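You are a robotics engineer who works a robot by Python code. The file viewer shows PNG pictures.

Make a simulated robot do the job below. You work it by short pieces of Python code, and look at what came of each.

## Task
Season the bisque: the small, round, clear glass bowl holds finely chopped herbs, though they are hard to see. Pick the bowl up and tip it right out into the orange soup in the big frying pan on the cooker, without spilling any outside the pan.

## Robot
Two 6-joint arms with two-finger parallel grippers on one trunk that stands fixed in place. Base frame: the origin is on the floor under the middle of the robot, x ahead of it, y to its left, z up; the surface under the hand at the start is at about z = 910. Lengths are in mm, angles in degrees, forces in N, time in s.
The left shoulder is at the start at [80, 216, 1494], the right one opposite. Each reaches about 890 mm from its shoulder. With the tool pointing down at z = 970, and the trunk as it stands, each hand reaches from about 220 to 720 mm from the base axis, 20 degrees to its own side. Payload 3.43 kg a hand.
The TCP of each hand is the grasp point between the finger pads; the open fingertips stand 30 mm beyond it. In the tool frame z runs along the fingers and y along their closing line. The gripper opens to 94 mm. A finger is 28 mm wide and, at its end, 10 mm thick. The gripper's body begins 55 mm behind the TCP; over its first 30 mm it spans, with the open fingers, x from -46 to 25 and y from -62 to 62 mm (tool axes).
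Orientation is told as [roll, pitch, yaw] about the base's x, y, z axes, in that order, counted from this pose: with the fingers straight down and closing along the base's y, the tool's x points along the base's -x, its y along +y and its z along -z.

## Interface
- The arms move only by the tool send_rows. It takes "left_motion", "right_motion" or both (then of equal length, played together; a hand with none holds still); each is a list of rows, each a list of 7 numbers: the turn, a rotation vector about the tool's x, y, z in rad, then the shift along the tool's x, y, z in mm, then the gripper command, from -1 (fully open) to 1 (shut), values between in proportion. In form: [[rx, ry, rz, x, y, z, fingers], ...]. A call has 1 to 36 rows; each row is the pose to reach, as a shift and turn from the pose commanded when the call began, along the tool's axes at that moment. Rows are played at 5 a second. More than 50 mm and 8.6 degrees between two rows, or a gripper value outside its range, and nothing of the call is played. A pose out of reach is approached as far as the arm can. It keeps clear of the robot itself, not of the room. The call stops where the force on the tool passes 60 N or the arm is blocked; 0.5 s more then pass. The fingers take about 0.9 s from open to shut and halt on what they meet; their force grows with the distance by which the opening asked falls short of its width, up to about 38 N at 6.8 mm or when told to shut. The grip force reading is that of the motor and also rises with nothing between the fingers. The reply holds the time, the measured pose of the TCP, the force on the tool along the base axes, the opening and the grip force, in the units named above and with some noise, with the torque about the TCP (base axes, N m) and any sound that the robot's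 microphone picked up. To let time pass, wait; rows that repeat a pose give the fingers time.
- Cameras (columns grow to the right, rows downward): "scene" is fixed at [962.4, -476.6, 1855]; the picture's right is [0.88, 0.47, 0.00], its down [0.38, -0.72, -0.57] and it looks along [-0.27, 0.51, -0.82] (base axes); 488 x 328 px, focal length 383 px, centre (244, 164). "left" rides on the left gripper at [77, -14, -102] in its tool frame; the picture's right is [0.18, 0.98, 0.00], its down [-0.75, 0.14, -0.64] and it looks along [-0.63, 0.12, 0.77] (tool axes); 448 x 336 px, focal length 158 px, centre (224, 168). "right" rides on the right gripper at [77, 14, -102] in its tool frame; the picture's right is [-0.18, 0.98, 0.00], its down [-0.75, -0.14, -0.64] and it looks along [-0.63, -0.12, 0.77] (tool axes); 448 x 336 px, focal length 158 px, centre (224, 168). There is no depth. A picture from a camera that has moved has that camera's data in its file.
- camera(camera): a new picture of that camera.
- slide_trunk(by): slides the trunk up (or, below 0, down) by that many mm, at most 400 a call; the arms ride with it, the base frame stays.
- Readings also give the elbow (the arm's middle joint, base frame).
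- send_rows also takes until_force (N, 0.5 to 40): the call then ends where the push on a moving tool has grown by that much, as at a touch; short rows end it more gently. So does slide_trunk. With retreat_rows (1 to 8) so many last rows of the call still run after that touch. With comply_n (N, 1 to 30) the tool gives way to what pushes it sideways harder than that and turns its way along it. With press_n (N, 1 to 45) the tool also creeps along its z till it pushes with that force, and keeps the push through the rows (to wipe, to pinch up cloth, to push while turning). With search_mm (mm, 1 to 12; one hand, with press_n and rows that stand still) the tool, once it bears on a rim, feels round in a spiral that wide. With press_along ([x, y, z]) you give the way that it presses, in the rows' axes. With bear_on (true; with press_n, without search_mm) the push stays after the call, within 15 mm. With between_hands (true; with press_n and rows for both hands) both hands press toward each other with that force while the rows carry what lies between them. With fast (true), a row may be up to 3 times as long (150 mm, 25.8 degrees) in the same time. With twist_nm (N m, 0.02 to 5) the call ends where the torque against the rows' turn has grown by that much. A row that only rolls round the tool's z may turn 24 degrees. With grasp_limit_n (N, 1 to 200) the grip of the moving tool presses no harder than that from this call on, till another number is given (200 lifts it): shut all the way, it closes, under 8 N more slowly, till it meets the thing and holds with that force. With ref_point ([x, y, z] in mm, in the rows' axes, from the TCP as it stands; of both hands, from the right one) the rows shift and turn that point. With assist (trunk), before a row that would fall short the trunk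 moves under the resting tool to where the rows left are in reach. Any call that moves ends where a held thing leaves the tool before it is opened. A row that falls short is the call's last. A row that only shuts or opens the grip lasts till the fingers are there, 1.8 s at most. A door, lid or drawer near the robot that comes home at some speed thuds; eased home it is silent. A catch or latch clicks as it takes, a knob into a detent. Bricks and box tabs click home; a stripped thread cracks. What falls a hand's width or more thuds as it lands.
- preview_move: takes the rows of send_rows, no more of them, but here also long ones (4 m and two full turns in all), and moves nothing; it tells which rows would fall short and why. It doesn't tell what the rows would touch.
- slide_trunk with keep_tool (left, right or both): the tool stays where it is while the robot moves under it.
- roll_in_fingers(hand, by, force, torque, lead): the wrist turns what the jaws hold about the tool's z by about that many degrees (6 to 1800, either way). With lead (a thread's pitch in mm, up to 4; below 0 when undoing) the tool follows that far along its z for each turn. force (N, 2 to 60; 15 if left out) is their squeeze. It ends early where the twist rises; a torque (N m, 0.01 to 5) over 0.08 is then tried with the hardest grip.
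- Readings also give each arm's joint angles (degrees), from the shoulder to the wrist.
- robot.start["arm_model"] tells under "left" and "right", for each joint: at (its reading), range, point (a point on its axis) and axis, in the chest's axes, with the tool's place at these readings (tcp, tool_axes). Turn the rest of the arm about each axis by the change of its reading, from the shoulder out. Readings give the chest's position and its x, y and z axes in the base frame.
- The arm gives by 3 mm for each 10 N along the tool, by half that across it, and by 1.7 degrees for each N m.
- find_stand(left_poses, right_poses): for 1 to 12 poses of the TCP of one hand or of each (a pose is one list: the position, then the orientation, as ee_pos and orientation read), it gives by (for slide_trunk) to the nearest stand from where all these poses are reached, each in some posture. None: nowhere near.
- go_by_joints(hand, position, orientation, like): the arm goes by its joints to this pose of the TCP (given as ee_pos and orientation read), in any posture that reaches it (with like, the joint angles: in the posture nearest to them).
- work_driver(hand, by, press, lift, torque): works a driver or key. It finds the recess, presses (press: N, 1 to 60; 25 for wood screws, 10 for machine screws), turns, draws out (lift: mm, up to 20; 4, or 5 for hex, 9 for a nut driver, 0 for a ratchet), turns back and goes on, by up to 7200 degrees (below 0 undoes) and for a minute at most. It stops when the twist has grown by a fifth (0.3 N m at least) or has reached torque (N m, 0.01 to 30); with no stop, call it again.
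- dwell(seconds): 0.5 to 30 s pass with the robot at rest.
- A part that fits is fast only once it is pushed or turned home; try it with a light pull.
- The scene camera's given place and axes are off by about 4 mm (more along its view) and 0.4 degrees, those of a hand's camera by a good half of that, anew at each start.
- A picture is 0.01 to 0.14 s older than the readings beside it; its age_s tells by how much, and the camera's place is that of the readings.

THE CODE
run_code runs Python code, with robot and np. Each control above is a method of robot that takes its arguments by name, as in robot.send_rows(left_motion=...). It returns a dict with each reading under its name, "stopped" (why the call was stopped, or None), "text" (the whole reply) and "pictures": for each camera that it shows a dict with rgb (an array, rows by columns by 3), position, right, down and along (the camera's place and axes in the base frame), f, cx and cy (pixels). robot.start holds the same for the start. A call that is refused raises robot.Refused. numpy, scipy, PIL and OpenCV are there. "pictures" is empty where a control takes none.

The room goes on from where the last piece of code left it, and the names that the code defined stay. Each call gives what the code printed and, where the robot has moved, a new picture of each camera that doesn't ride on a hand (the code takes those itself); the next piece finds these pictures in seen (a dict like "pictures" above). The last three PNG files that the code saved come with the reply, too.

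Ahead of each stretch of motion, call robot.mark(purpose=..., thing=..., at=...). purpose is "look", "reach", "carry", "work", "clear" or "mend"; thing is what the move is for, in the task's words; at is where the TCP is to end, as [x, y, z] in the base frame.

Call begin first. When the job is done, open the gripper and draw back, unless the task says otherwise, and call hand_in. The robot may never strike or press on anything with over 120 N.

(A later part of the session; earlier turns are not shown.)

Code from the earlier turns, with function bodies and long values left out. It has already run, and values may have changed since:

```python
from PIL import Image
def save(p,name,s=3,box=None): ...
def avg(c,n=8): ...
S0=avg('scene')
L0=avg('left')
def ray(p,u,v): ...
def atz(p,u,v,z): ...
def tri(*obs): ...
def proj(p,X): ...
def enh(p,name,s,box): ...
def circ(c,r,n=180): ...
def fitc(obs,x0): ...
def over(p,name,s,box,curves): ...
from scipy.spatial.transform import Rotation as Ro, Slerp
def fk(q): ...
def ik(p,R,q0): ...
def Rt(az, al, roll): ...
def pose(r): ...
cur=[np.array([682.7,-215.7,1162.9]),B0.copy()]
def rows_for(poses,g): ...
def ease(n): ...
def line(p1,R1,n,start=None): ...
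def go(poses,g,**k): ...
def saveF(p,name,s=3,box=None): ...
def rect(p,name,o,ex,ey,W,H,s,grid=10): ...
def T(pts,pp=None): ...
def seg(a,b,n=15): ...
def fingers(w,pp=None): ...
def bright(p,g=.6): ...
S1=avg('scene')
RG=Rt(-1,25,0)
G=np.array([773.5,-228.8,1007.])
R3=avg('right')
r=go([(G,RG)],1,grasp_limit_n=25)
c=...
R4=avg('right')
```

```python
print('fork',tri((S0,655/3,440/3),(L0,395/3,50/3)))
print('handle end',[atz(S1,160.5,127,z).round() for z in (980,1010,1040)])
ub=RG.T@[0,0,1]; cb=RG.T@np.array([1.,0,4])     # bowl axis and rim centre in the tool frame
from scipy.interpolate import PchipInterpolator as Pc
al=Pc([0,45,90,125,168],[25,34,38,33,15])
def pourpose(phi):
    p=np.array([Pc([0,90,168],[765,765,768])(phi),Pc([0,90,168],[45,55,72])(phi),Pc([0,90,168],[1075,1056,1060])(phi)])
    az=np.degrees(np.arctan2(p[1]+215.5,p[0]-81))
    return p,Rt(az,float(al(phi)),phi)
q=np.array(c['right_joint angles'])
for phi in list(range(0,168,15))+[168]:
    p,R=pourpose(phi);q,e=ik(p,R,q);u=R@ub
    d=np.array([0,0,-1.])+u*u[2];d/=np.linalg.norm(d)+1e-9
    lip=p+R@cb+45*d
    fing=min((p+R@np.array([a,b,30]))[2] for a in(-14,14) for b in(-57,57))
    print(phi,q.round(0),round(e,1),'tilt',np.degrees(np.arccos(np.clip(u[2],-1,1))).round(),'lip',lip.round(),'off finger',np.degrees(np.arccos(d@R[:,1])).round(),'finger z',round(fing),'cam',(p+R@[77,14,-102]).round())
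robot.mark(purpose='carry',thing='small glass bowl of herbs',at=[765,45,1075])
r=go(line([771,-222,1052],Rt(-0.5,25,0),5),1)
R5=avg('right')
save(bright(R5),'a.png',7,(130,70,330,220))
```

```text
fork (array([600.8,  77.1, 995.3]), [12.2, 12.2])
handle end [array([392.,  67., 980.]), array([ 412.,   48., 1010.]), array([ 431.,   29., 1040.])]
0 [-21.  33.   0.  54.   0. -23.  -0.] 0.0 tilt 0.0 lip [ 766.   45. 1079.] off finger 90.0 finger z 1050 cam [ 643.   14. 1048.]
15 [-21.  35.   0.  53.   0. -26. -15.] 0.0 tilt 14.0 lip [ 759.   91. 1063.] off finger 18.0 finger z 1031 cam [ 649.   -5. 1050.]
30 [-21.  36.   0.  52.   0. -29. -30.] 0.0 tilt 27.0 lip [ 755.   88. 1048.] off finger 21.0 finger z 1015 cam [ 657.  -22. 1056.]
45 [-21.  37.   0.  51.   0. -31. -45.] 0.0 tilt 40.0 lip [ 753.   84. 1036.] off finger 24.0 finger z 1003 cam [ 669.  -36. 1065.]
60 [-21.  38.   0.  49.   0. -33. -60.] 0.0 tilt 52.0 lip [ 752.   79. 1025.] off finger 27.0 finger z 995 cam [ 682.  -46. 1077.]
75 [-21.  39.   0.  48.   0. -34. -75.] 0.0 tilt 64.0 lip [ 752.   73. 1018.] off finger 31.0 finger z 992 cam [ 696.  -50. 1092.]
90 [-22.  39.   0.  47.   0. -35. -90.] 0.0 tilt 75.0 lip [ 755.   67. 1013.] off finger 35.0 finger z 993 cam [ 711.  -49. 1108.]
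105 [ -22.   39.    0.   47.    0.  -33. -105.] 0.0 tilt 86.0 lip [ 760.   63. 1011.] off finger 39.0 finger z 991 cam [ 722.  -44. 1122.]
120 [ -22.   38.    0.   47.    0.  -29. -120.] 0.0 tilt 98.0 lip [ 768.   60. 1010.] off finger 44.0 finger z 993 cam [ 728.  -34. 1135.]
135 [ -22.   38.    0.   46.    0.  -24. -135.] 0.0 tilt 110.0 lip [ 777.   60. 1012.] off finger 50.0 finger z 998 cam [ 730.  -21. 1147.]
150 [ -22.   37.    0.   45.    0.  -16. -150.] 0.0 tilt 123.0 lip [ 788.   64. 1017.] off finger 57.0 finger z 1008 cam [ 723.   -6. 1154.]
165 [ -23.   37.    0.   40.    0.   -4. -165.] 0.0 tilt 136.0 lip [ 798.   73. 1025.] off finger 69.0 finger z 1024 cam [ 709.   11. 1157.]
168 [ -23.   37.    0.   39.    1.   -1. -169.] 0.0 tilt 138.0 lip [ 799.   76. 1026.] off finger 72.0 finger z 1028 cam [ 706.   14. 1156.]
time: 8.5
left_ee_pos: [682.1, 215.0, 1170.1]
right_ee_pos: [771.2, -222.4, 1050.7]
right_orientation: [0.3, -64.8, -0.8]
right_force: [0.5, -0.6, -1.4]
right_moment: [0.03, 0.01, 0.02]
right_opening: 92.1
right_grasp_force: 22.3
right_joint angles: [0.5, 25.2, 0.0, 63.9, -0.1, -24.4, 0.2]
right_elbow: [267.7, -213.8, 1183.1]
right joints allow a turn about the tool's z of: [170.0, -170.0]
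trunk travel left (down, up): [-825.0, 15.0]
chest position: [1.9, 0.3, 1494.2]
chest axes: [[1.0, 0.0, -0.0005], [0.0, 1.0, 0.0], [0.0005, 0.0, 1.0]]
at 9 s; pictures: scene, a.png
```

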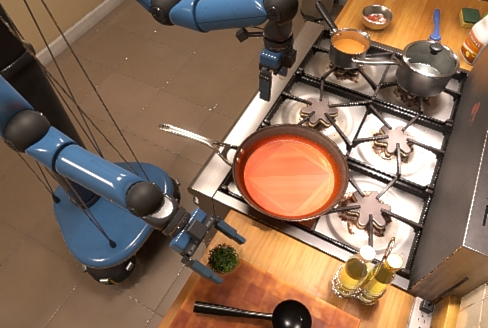

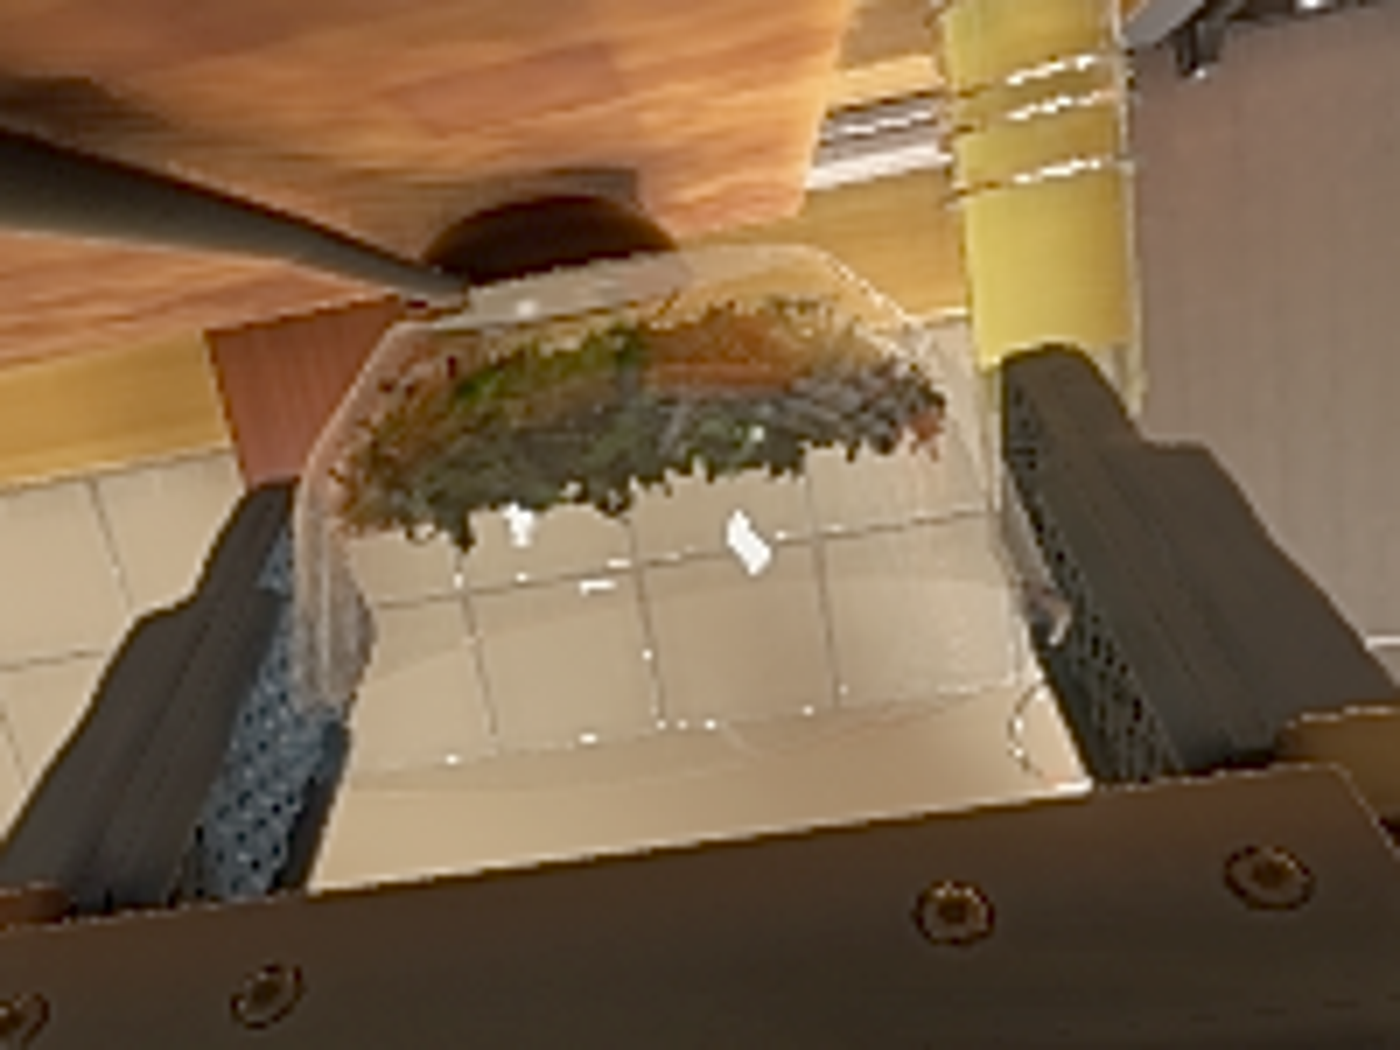

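```python
al=Pc([0,45,90,125,166],[25,35,41,35,17])
def azof(p): return np.degrees(np.arctan2(p[1]+215.5,p[0]-81))
def pourpose(phi):
    p=np.array([Pc([0,90,166],[780,786,772])(phi),Pc([0,90,166],[58,76,84])(phi),Pc([0,90,166],[1075,1056,1056])(phi)])
    return p,Rt(azof(p),float(al(phi)),phi)
q=np.array(r['right_joint angles'])
for phi in list(range(0,166,15))+[166]:
    p,R=pourpose(phi);q,e=ik(p,R,q);u=R@ub
    d=np.array([0,0,-1.])+u*u[2];d/=np.linalg.norm(d)+1e-9
    print(phi,q.round(0),round(e,1),'tilt',np.degrees(np.arccos(np.clip(u[2],-1,1))).round(),'lip',(p+R@cb+45*d).round(),'off finger',np.degrees(np.arccos(d@R[:,1])).round())
pa=cur[0].copy();pb=pourpose(0)[0]
ps=[]
for s in ease(13):
    p=pa+(pb-pa)*s;p[2]=pa[2]+(pb[2]-pa[2])*(1-(1-s)**3);ps.append((p,Rt(azof(p),25,0)))
pv=robot.preview_move(right_motion=rows_for(ps+[pourpose(f) for f in np.linspace(8,166,21)],1))['text'];print(pv)
if 'every row is in reach' in pv:
    robot.mark(purpose='carry',thing='small glass bowl of herbs',at=list(map(float,pb)))
    r=go(ps,1)
    R6=avg('right');save(bright(R6,.8),'a.png',3)
    L6=avg('left');save(L6,'b.png',3)
    save(avg('scene'),'c.png',5,(150,60,380,260))
```

```text
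0 [-21.  38.   0.  46.   0. -19.  -0.] 0.0 tilt 0.0 lip [ 781.   58. 1079.] off finger 90.0
15 [-22.  40.   0.  43.   0. -22. -15.] 0.0 tilt 14.0 lip [ 776.  106. 1063.] off finger 19.0
30 [-22.  43.   0.  39.   0. -25. -30.] 0.0 tilt 27.0 lip [ 775.  106. 1049.] off finger 22.0
45 [-22.  45.   0.  36.   0. -26. -45.] 0.0 tilt 40.0 lip [ 773.  104. 1036.] off finger 25.0
60 [-22.  48.   0.  32.   0. -27. -60.] 0.0 tilt 52.0 lip [ 773.  100. 1025.] off finger 29.0
75 [-22.  50.   0.  28.   0. -28. -75.] 0.0 tilt 63.0 lip [ 773.   94. 1018.] off finger 34.0
90 [-22.  52.   0.  25.   0. -28. -90.] 0.0 tilt 74.0 lip [ 776.   89. 1013.] off finger 38.0
105 [ -23.   50.    0.   27.    0.  -27. -105.] 0.0 tilt 85.0 lip [ 780.   84. 1011.] off finger 42.0
120 [ -23.   48.    0.   31.    0.  -25. -120.] 0.0 tilt 97.0 lip [ 785.   80. 1010.] off finger 45.0
135 [ -23.   45.    0.   34.    0.  -21. -135.] 0.0 tilt 109.0 lip [ 791.   78. 1011.] off finger 51.0
150 [ -23.   42.    0.   36.    0.  -13. -150.] 0.0 tilt 122.0 lip [ 797.   80. 1015.] off finger 58.0
165 [ -23.   40.    0.   33.    0.   -1. -165.] 0.0 tilt 135.0 lip [ 802.   86. 1021.] off finger 70.0
166 [ -23.   40.    0.   33.    2.   -0. -168.] 0.0 tilt 136.0 lip [ 802.   87. 1021.] off finger 71.0
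every row is in reach
time: 11.6
left_ee_pos: [681.7, 214.8, 1170.4]
right_ee_pos: [780.3, 58.0, 1074.4]
right_orientation: [0.3, -65.0, 21.2]
right_force: [0.5, -0.9, -0.8]
right_moment: [-0.04, 0.01, 0.02]
right_opening: 92.1
right_grasp_force: 22.0
right_joint angles: [-21.3, 38.3, 0.0, 45.6, 0.4, -18.9, -0.3]
right_elbow: [316.1, -122.8, 1232.6]
right joints allow a turn about the tool's z of: [170.0, -170.0]
trunk travel left (down, up): [-825.0, 15.0]
chest position: [2.0, 0.5, 1494.2]
chest axes: [[1.0, 0.0, -0.0005], [0.0, 1.0, -0.0001], [0.0005, 0.0001, 1.0]]
at 12 s; pictures: scene, a.png, b.png, c.png
```

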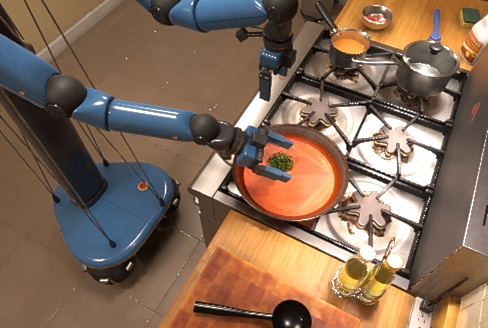

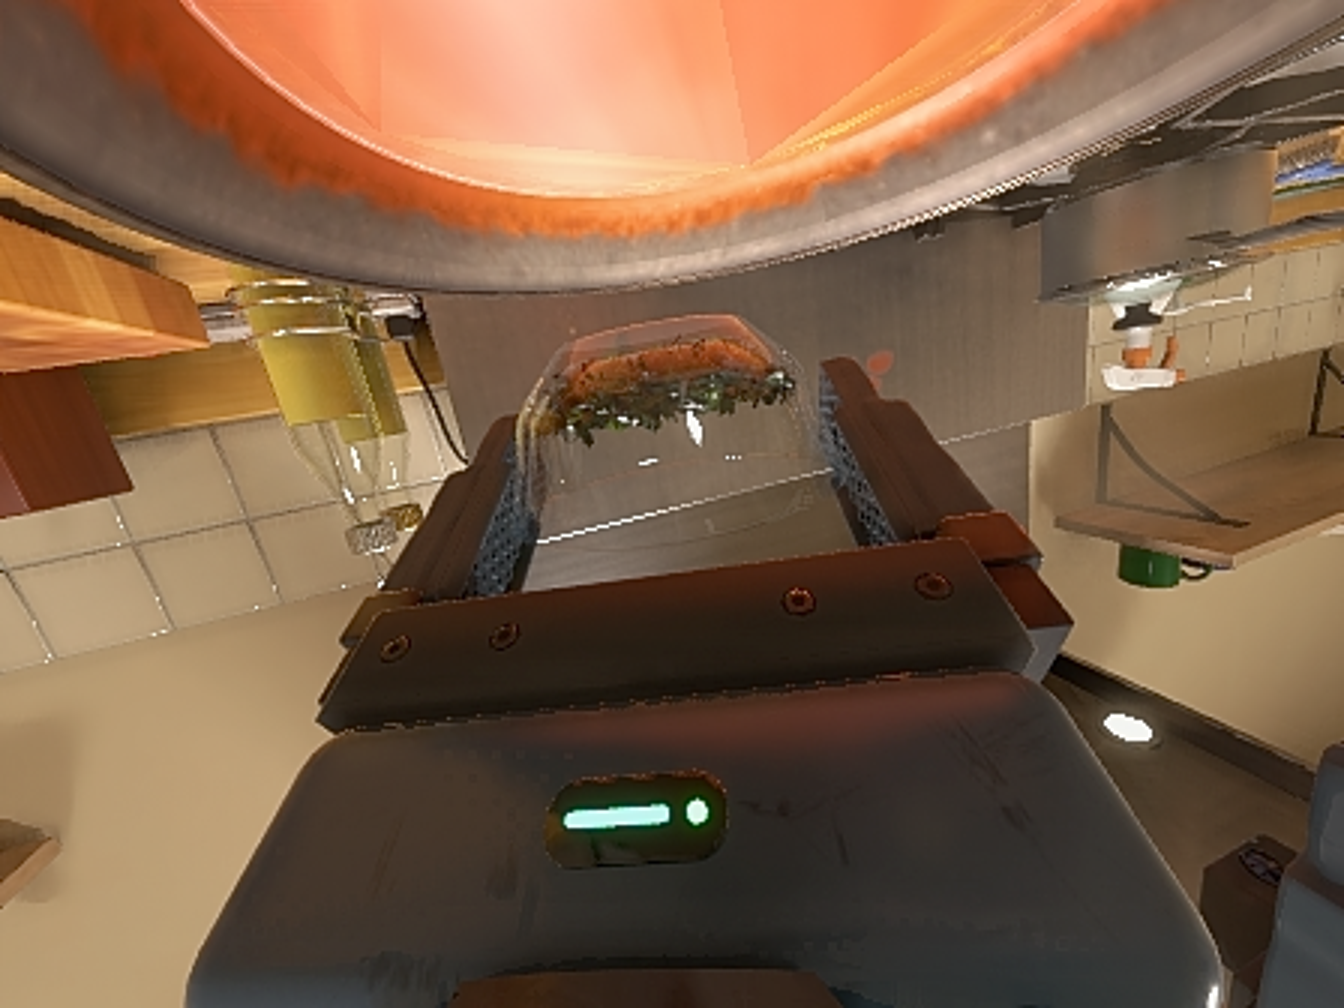

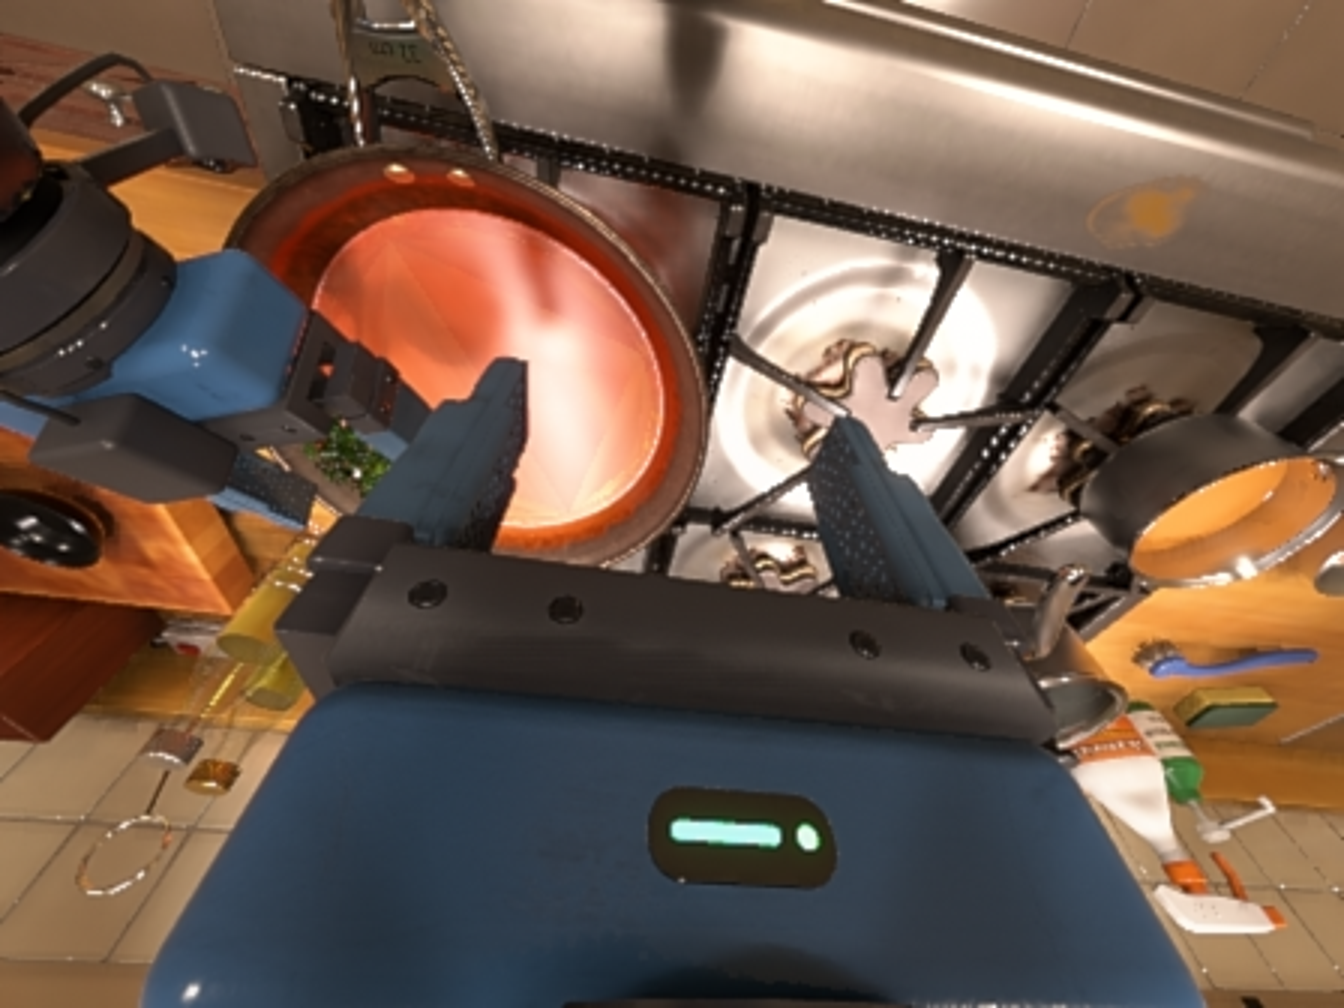

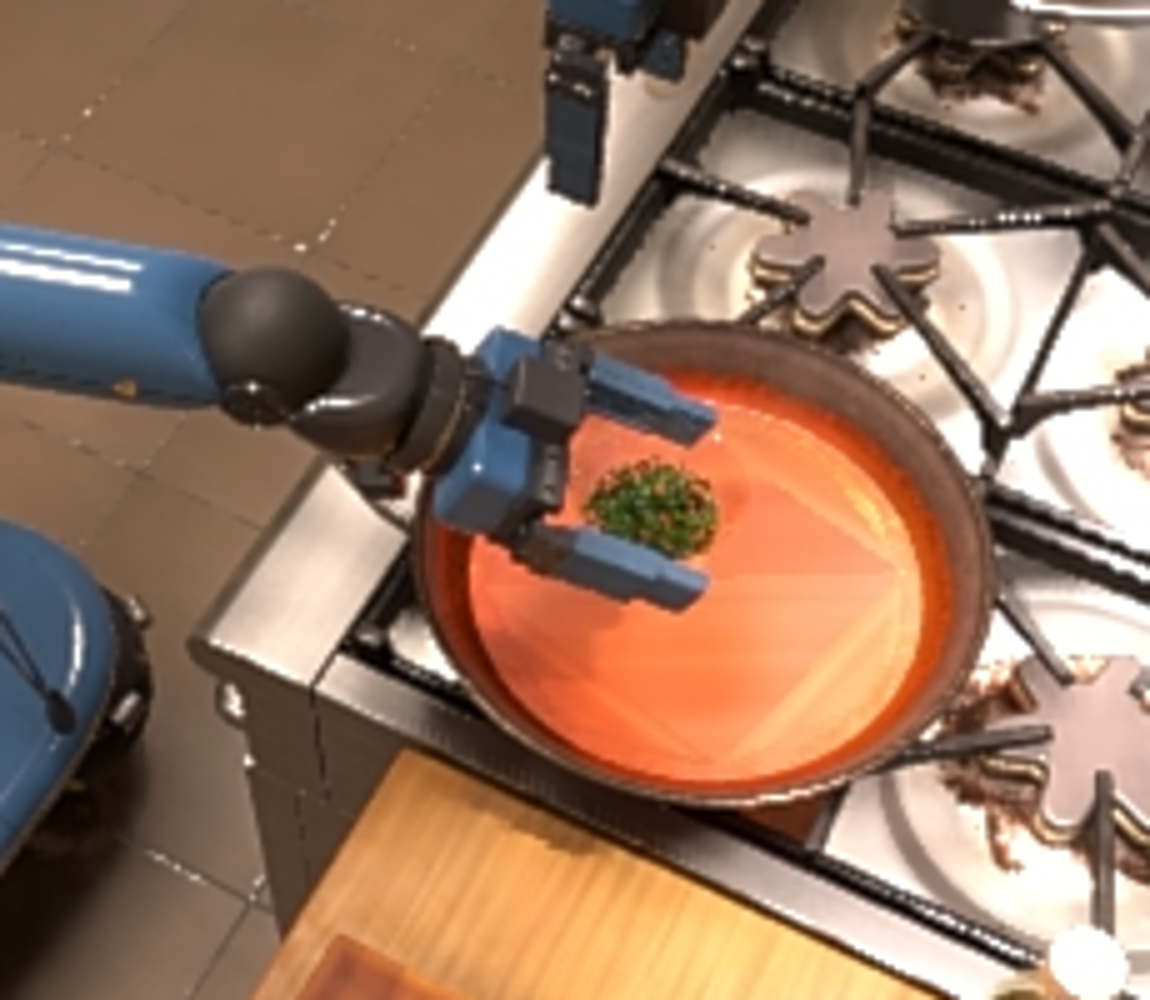

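```python
def trap(n,k=4):
    v=np.minimum(np.minimum(np.arange(1,n+1),np.arange(n,0,-1)),k).astype(float);return np.cumsum(v)/v.sum()
PH=163
ps=[pourpose(f) for f in PH*trap(32)]
robot.mark(purpose='work',thing='tip the herbs into the orange soup in the big frying pan',at=list(map(float,ps[-1][0])))
r=go(ps,1)
R7=avg('right');save(bright(R7,.8),'a.png',3)
L7=avg('left');save(L7,'b.png',5,(0,20,260,220))
S7=avg('scene');save(S7,'c.png',5,(150,60,380,260))
```

```text
time: 18.4
left_ee_pos: [681.7, 214.7, 1170.5]
right_ee_pos: [772.1, 83.2, 1054.8]
right_orientation: [-40.7, 64.7, 159.9]
right_force: [0.5, -1.0, -1.1]
right_moment: [0.0, 0.01, -0.01]
right_opening: 92.1
right_grasp_force: 22.3
right_joint angles: [-23.4, 40.9, 0.0, 33.3, -2.0, -3.1, -160.9]
right_elbow: [320.2, -110.2, 1244.4]
right joints allow a turn about the tool's z of: [350.0, -20.0]
trunk travel left (down, up): [-825.0, 15.0]
chest position: [1.9, 0.4, 1494.2]
chest axes: [[1.0, 0.0, -0.0005], [0.0, 1.0, -0.0001], [0.0005, 0.0001, 1.0]]
at 18 s; pictures: scene, a.png, b.png, c.png
```

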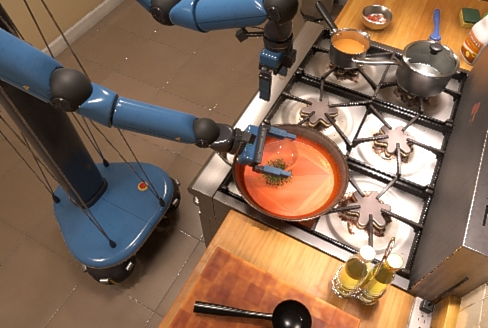

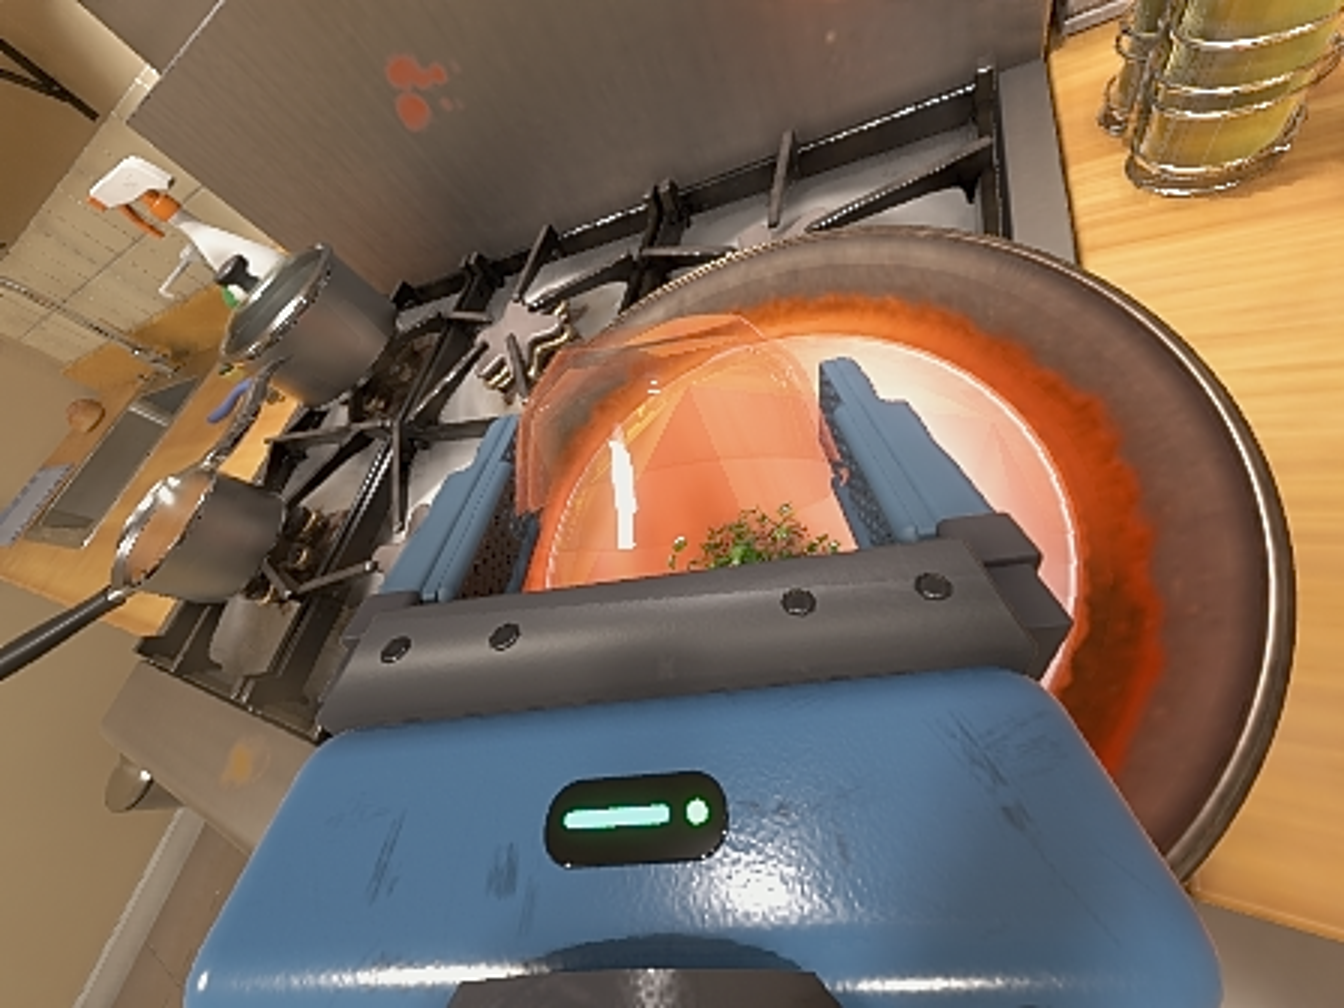

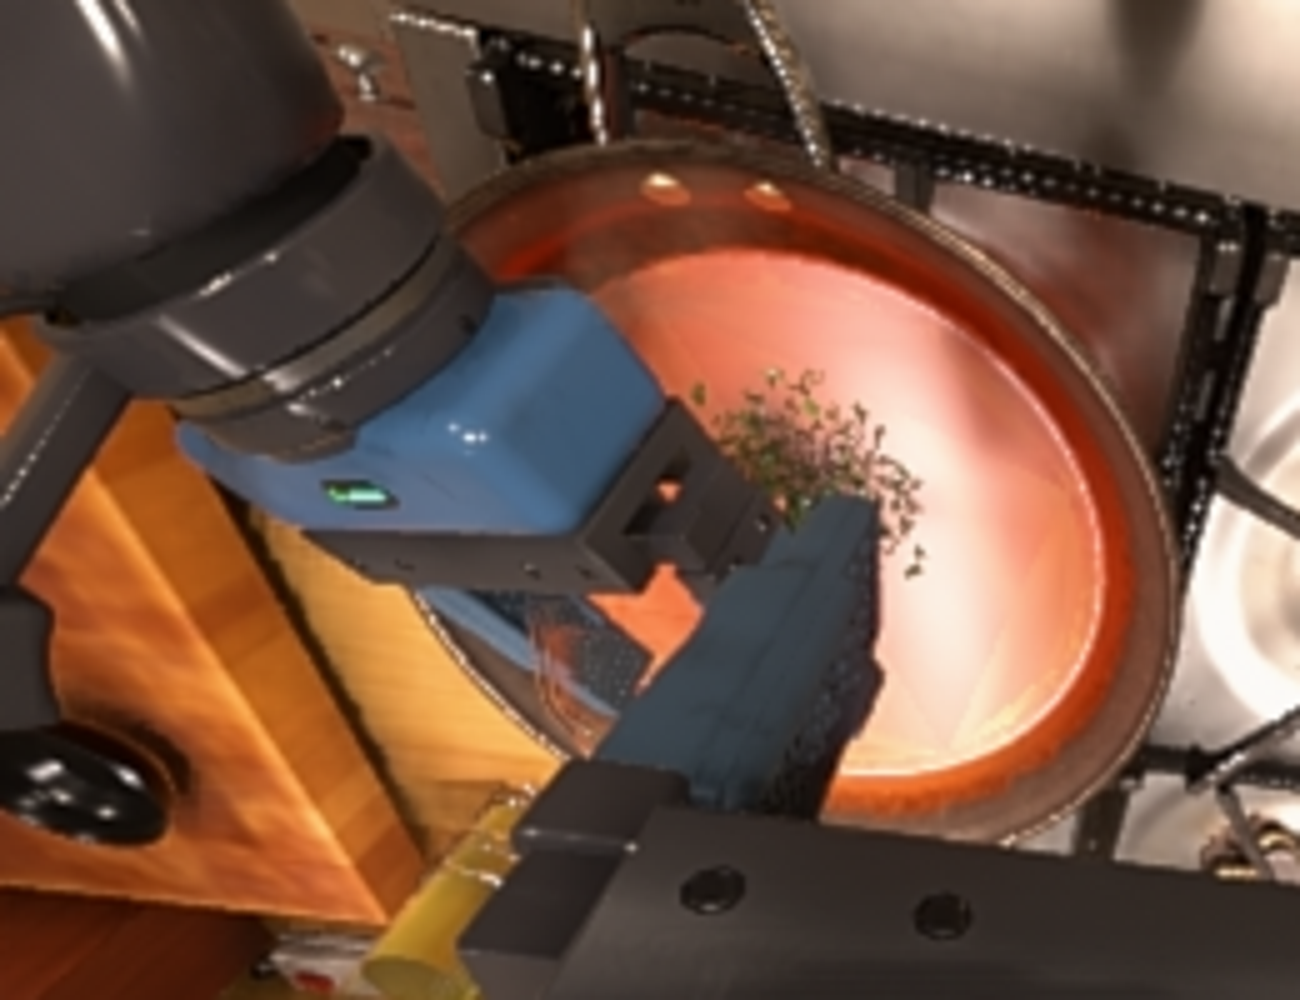

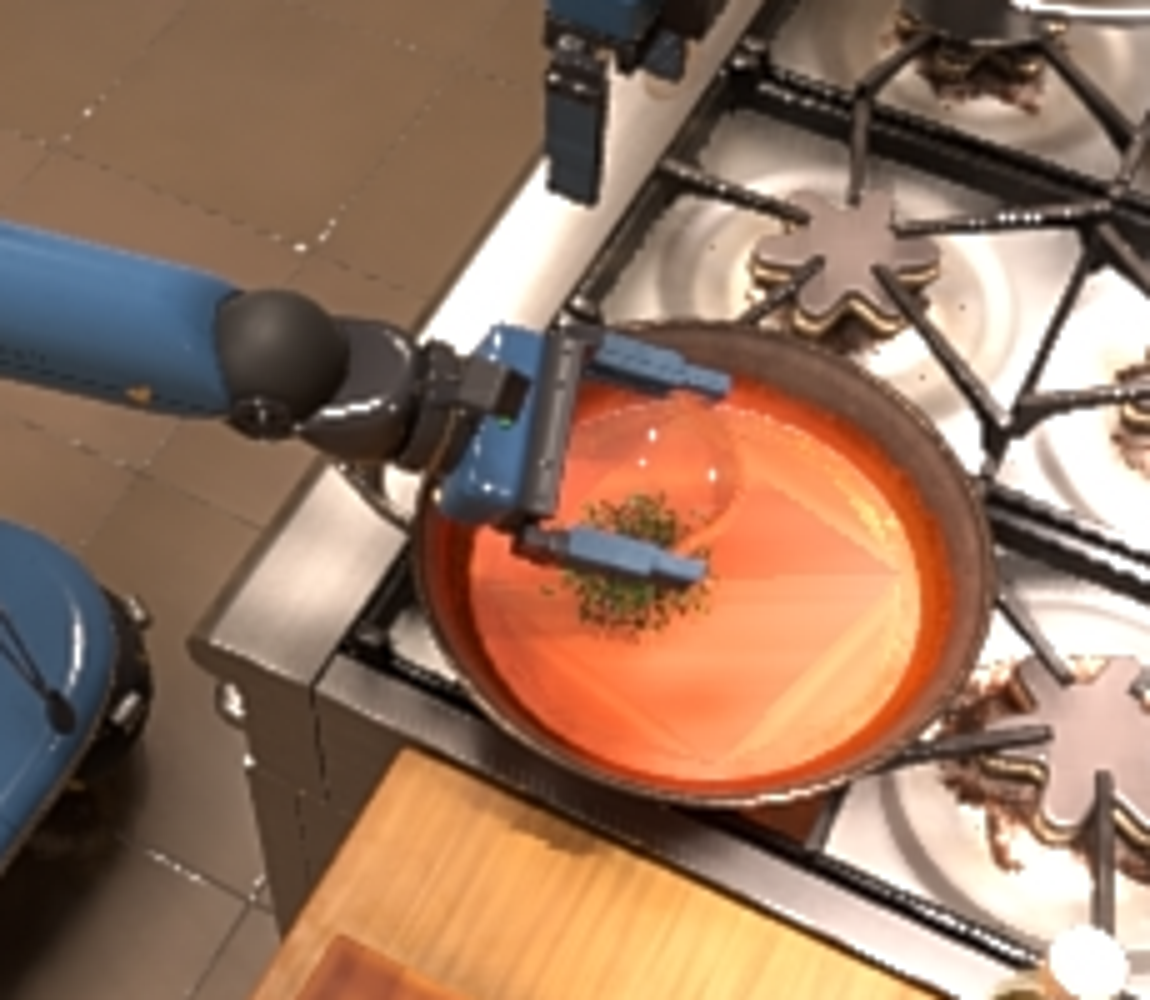

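```python
pa=cur[0].copy();a_end=float(al(PH));N=34
def ss(t): t=np.clip(t,0,1);return t*t*(3-2*t)
ro=np.r_[trap(24,4),np.ones(N-24)]
ps=[]
for i in range(1,N+1):
    s=ss((i-9)/22)
    p=pa+(G-pa)*s
    p[2]=pa[2]+(1075-pa[2])*ss(i/9)+(G[2]+7-1075)*ss((i-23)/11)
    ps.append((p,Rt(azof(p)+0.1*s,a_end+(25-a_end)*ss(i/8),PH*(1-ro[i-1]))))
ps[-1]=(G+[0,0,7],RG)
allp=[tuple(cur)]+ps
print(max(np.degrees(Ro.from_matrix(a[1].T@b[1]).magnitude()) for a,b in zip(allp,allp[1:])))
pv=robot.preview_move(right_motion=rows_for(ps,1))['text'];print(pv)
if 'every row is in reach' in pv:
    robot.mark(purpose='carry',thing='emptied glass bowl, back to the board',at=list(map(float,G)))
    r=go(ps,1)
    if not r['stopped']:
        r=go([(G+[0,0,z],RG) for z in (5,3,1.5,0,-1,-2)],1,until_force=3)
    R8=avg('right');save(bright(R8),'a.png',7,(130,70,330,220))
    S8=avg('scene');save(S8,'c.png',5,(150,110,380,328))
```

```text
8.613771811818765
every row is in reach
time: 26.2
left_ee_pos: [681.6, 214.6, 1170.5]
right_ee_pos: [773.5, -227.4, 1014.0]
right_orientation: [0.4, -65.1, -1.1]
right_force: [-0.1, -0.5, -0.7]
right_moment: [0.0, -0.02, -0.01]
right_opening: 92.1
right_grasp_force: 22.3
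right_joint angles: [1.2, 27.3, 0.0, 53.5, 1.6, -15.6, -1.6]
right_elbow: [276.3, -218.5, 1187.5]
right joints allow a turn about the tool's z of: [170.0, -170.0]
trunk travel left (down, up): [-825.0, 15.0]
chest position: [1.8, 0.2, 1494.2]
chest axes: [[1.0, 0.0, -0.0004], [0.0, 1.0, 0.0], [0.0004, 0.0, 1.0]]
time: 27.6
left_ee_pos: [681.6, 214.7, 1170.5]
right_ee_pos: [773.1, -228.1, 1005.7]
right_orientation: [0.4, -65.1, -1.1]
right_force: [-0.2, 1.0, 1.3]
right_moment: [0.02, 0.06, -0.02]
right_opening: 92.1
right_grasp_force: 22.1
right_joint angles: [1.2, 28.0, 0.0, 50.8, 1.9, -13.6, -1.9]
right_elbow: [283.1, -219.5, 1189.1]
right joints allow a turn about the tool's z of: [170.0, -170.0]
trunk travel left (down, up): [-825.0, 15.0]
chest position: [1.8, 0.3, 1494.2]
chest axes: [[1.0, 0.0, -0.0004], [0.0, 1.0, 0.0], [0.0004, 0.0, 1.0]]
at 28 s; pictures: scene, a.png, c.png
```

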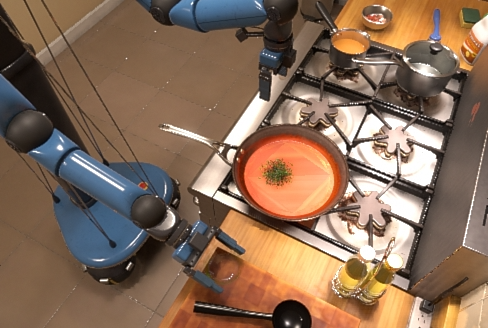

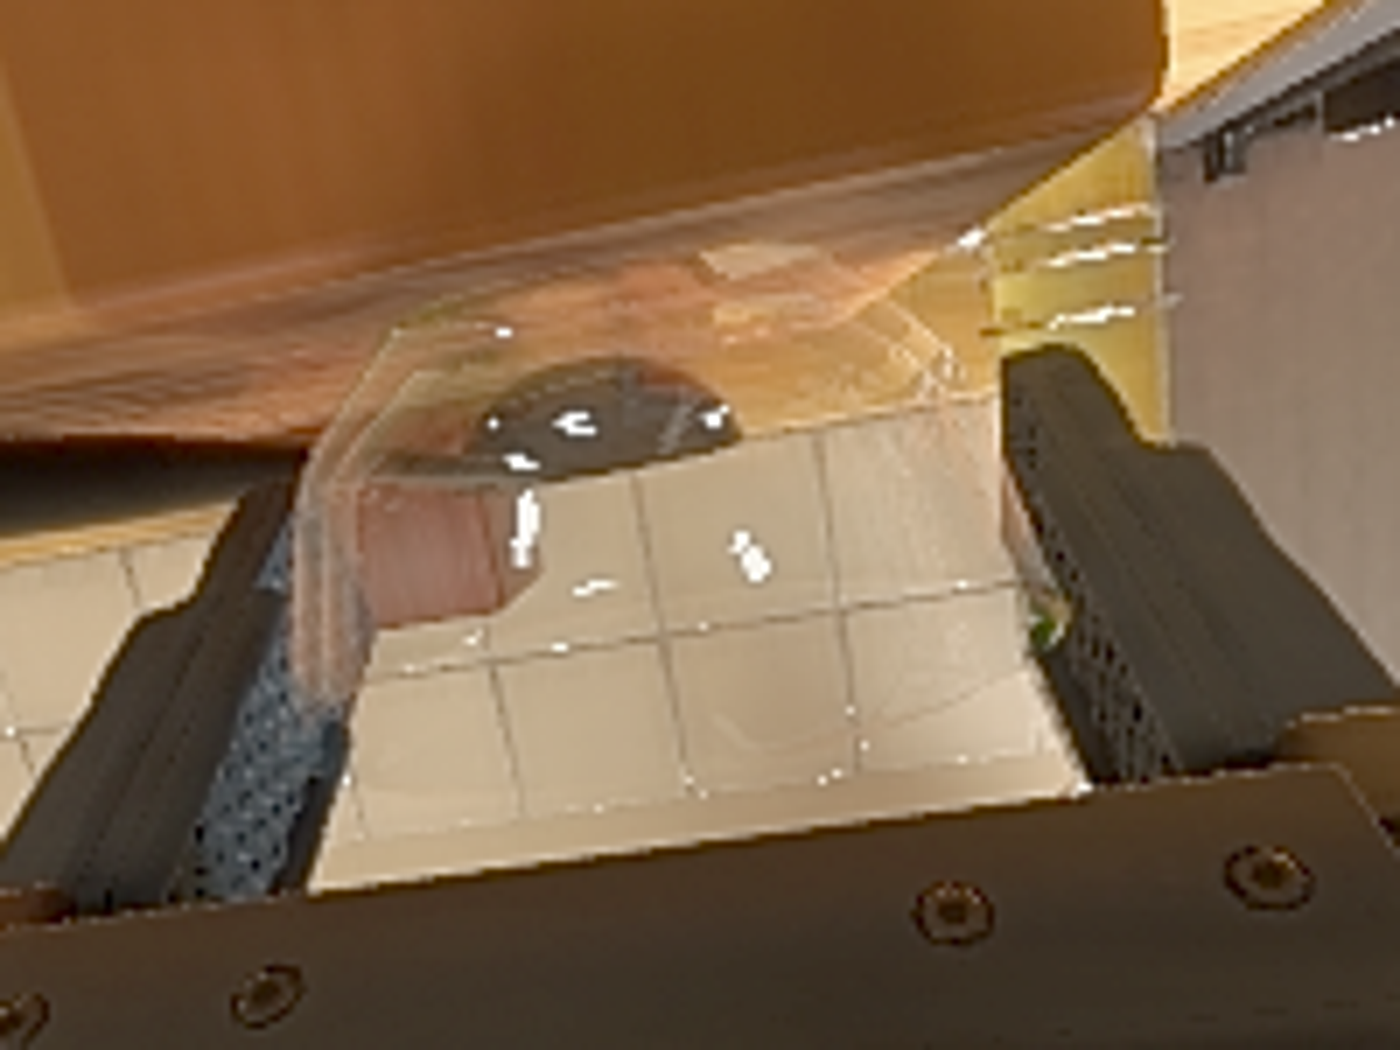

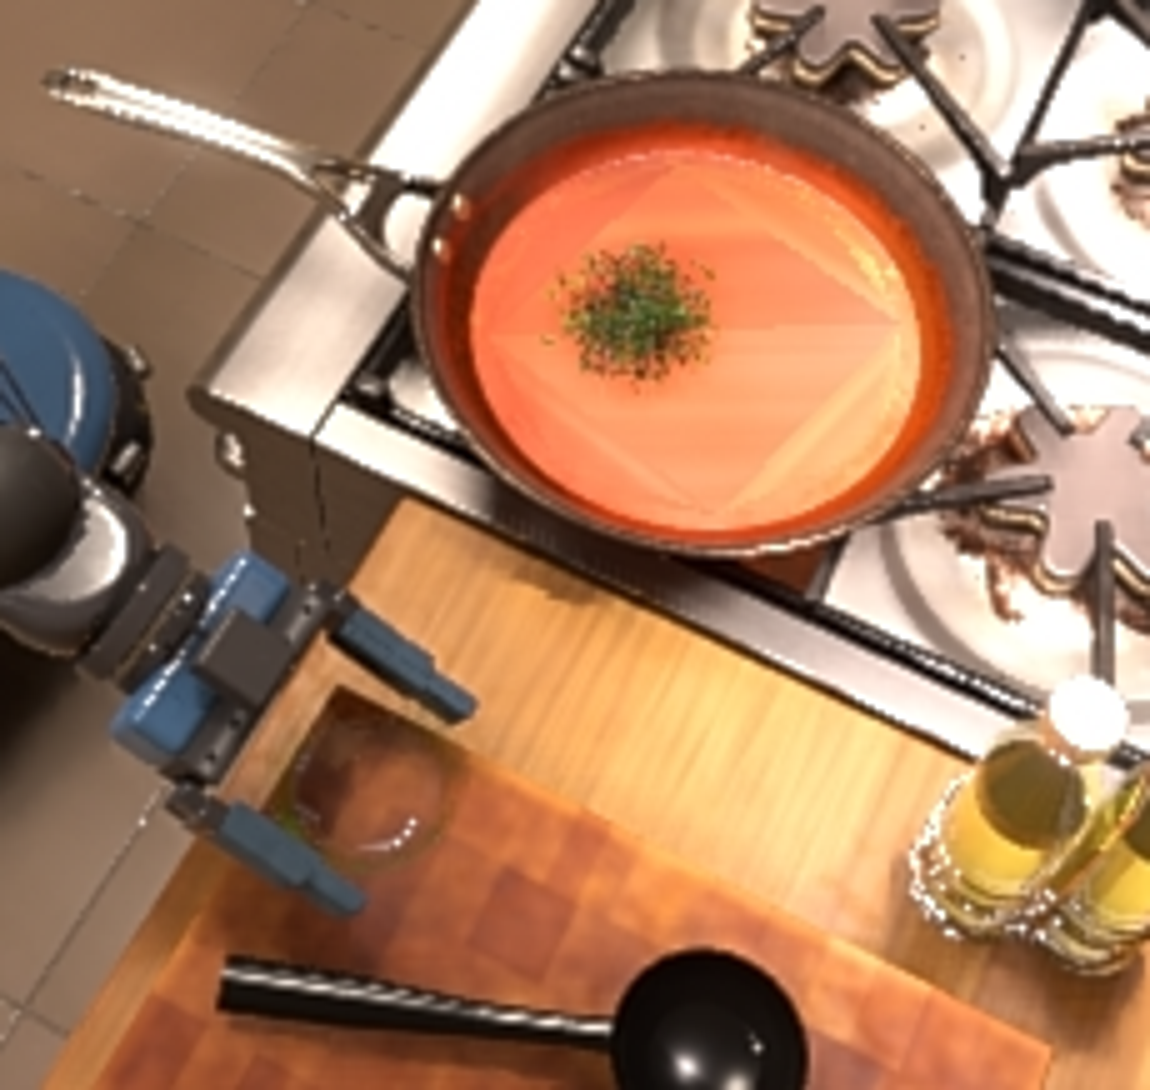

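```python
E=cur[0]-115*RG[:,2]+[0,0,30]
robot.mark(purpose='clear',thing='emptied glass bowl',at=list(map(float,E)))
r=go([tuple(cur)]*2,-1)
if r['right_opening']<93.5: r=robot.dwell(seconds=0.5);print(r['right_opening'])
if r['right_opening']>=93.5:
    r=go(line(E,RG,10),-1)
R9=avg('right');over(bright(R9),'a.png',7,(130,30,330,180),[(circ([774,-229.2,1010],44.6,50),'yellow'),(circ([774,-229.2,966],22.5,30),'yellow')])
S9=avg('scene');save(S9,'b.png',3)
Image.fromarray(np.clip(np.abs(S9['rgb'].astype(int)-S0['rgb'])*3,0,255).astype(np.uint8)).resize((1464,984)).save('c.png')
```

```text
time: 28.6
left_ee_pos: [681.6, 214.6, 1170.6]
right_ee_pos: [772.7, -228.9, 1005.5]
right_orientation: [0.3, -65.1, -1.1]
right_force: [0.6, -0.4, 0.7]
right_mean force: [0.02, 0.12, 0.8]
right_moment: [-0.01, 0.0, 0.02]
right_opening: 94.1
right_grasp_force: 0.1
right_joint angles: [1.2, 28.1, 0.0, 50.4, 2.0, -13.3, -2.0]
right_elbow: [283.1, -219.5, 1189.1]
right joints allow a turn about the tool's z of: [170.0, -170.0]
trunk travel left (down, up): [-825.0, 15.0]
chest position: [1.7, 0.3, 1494.2]
chest axes: [[1.0, -0.0001, -0.0003], [0.0001, 1.0, 0.0], [0.0003, 0.0, 1.0]]
time: 31.1
left_ee_pos: [682.5, 215.2, 1171.0]
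right_ee_pos: [669.4, -226.8, 1083.5]
right_orientation: [0.3, -65.1, -1.1]
right_force: [-0.3, 0.3, 0.9]
right_moment: [0.02, 0.0, 0.02]
right_opening: 94.1
right_grasp_force: 0.1
right_joint angles: [1.3, 7.5, 0.0, 94.7, 0.9, -37.1, -0.8]
right_elbow: [163.8, -217.2, 1142.2]
right joints allow a turn about the tool's z of: [170.0, -170.0]
trunk travel left (down, up): [-825.0, 15.0]
chest position: [1.6, 0.3, 1494.2]
chest axes: [[1.0, 0.0, -0.0003], [0.0, 1.0, 0.0], [0.0003, 0.0, 1.0]]
at 31 s; pictures: scene, a.png, b.png, c.png
```

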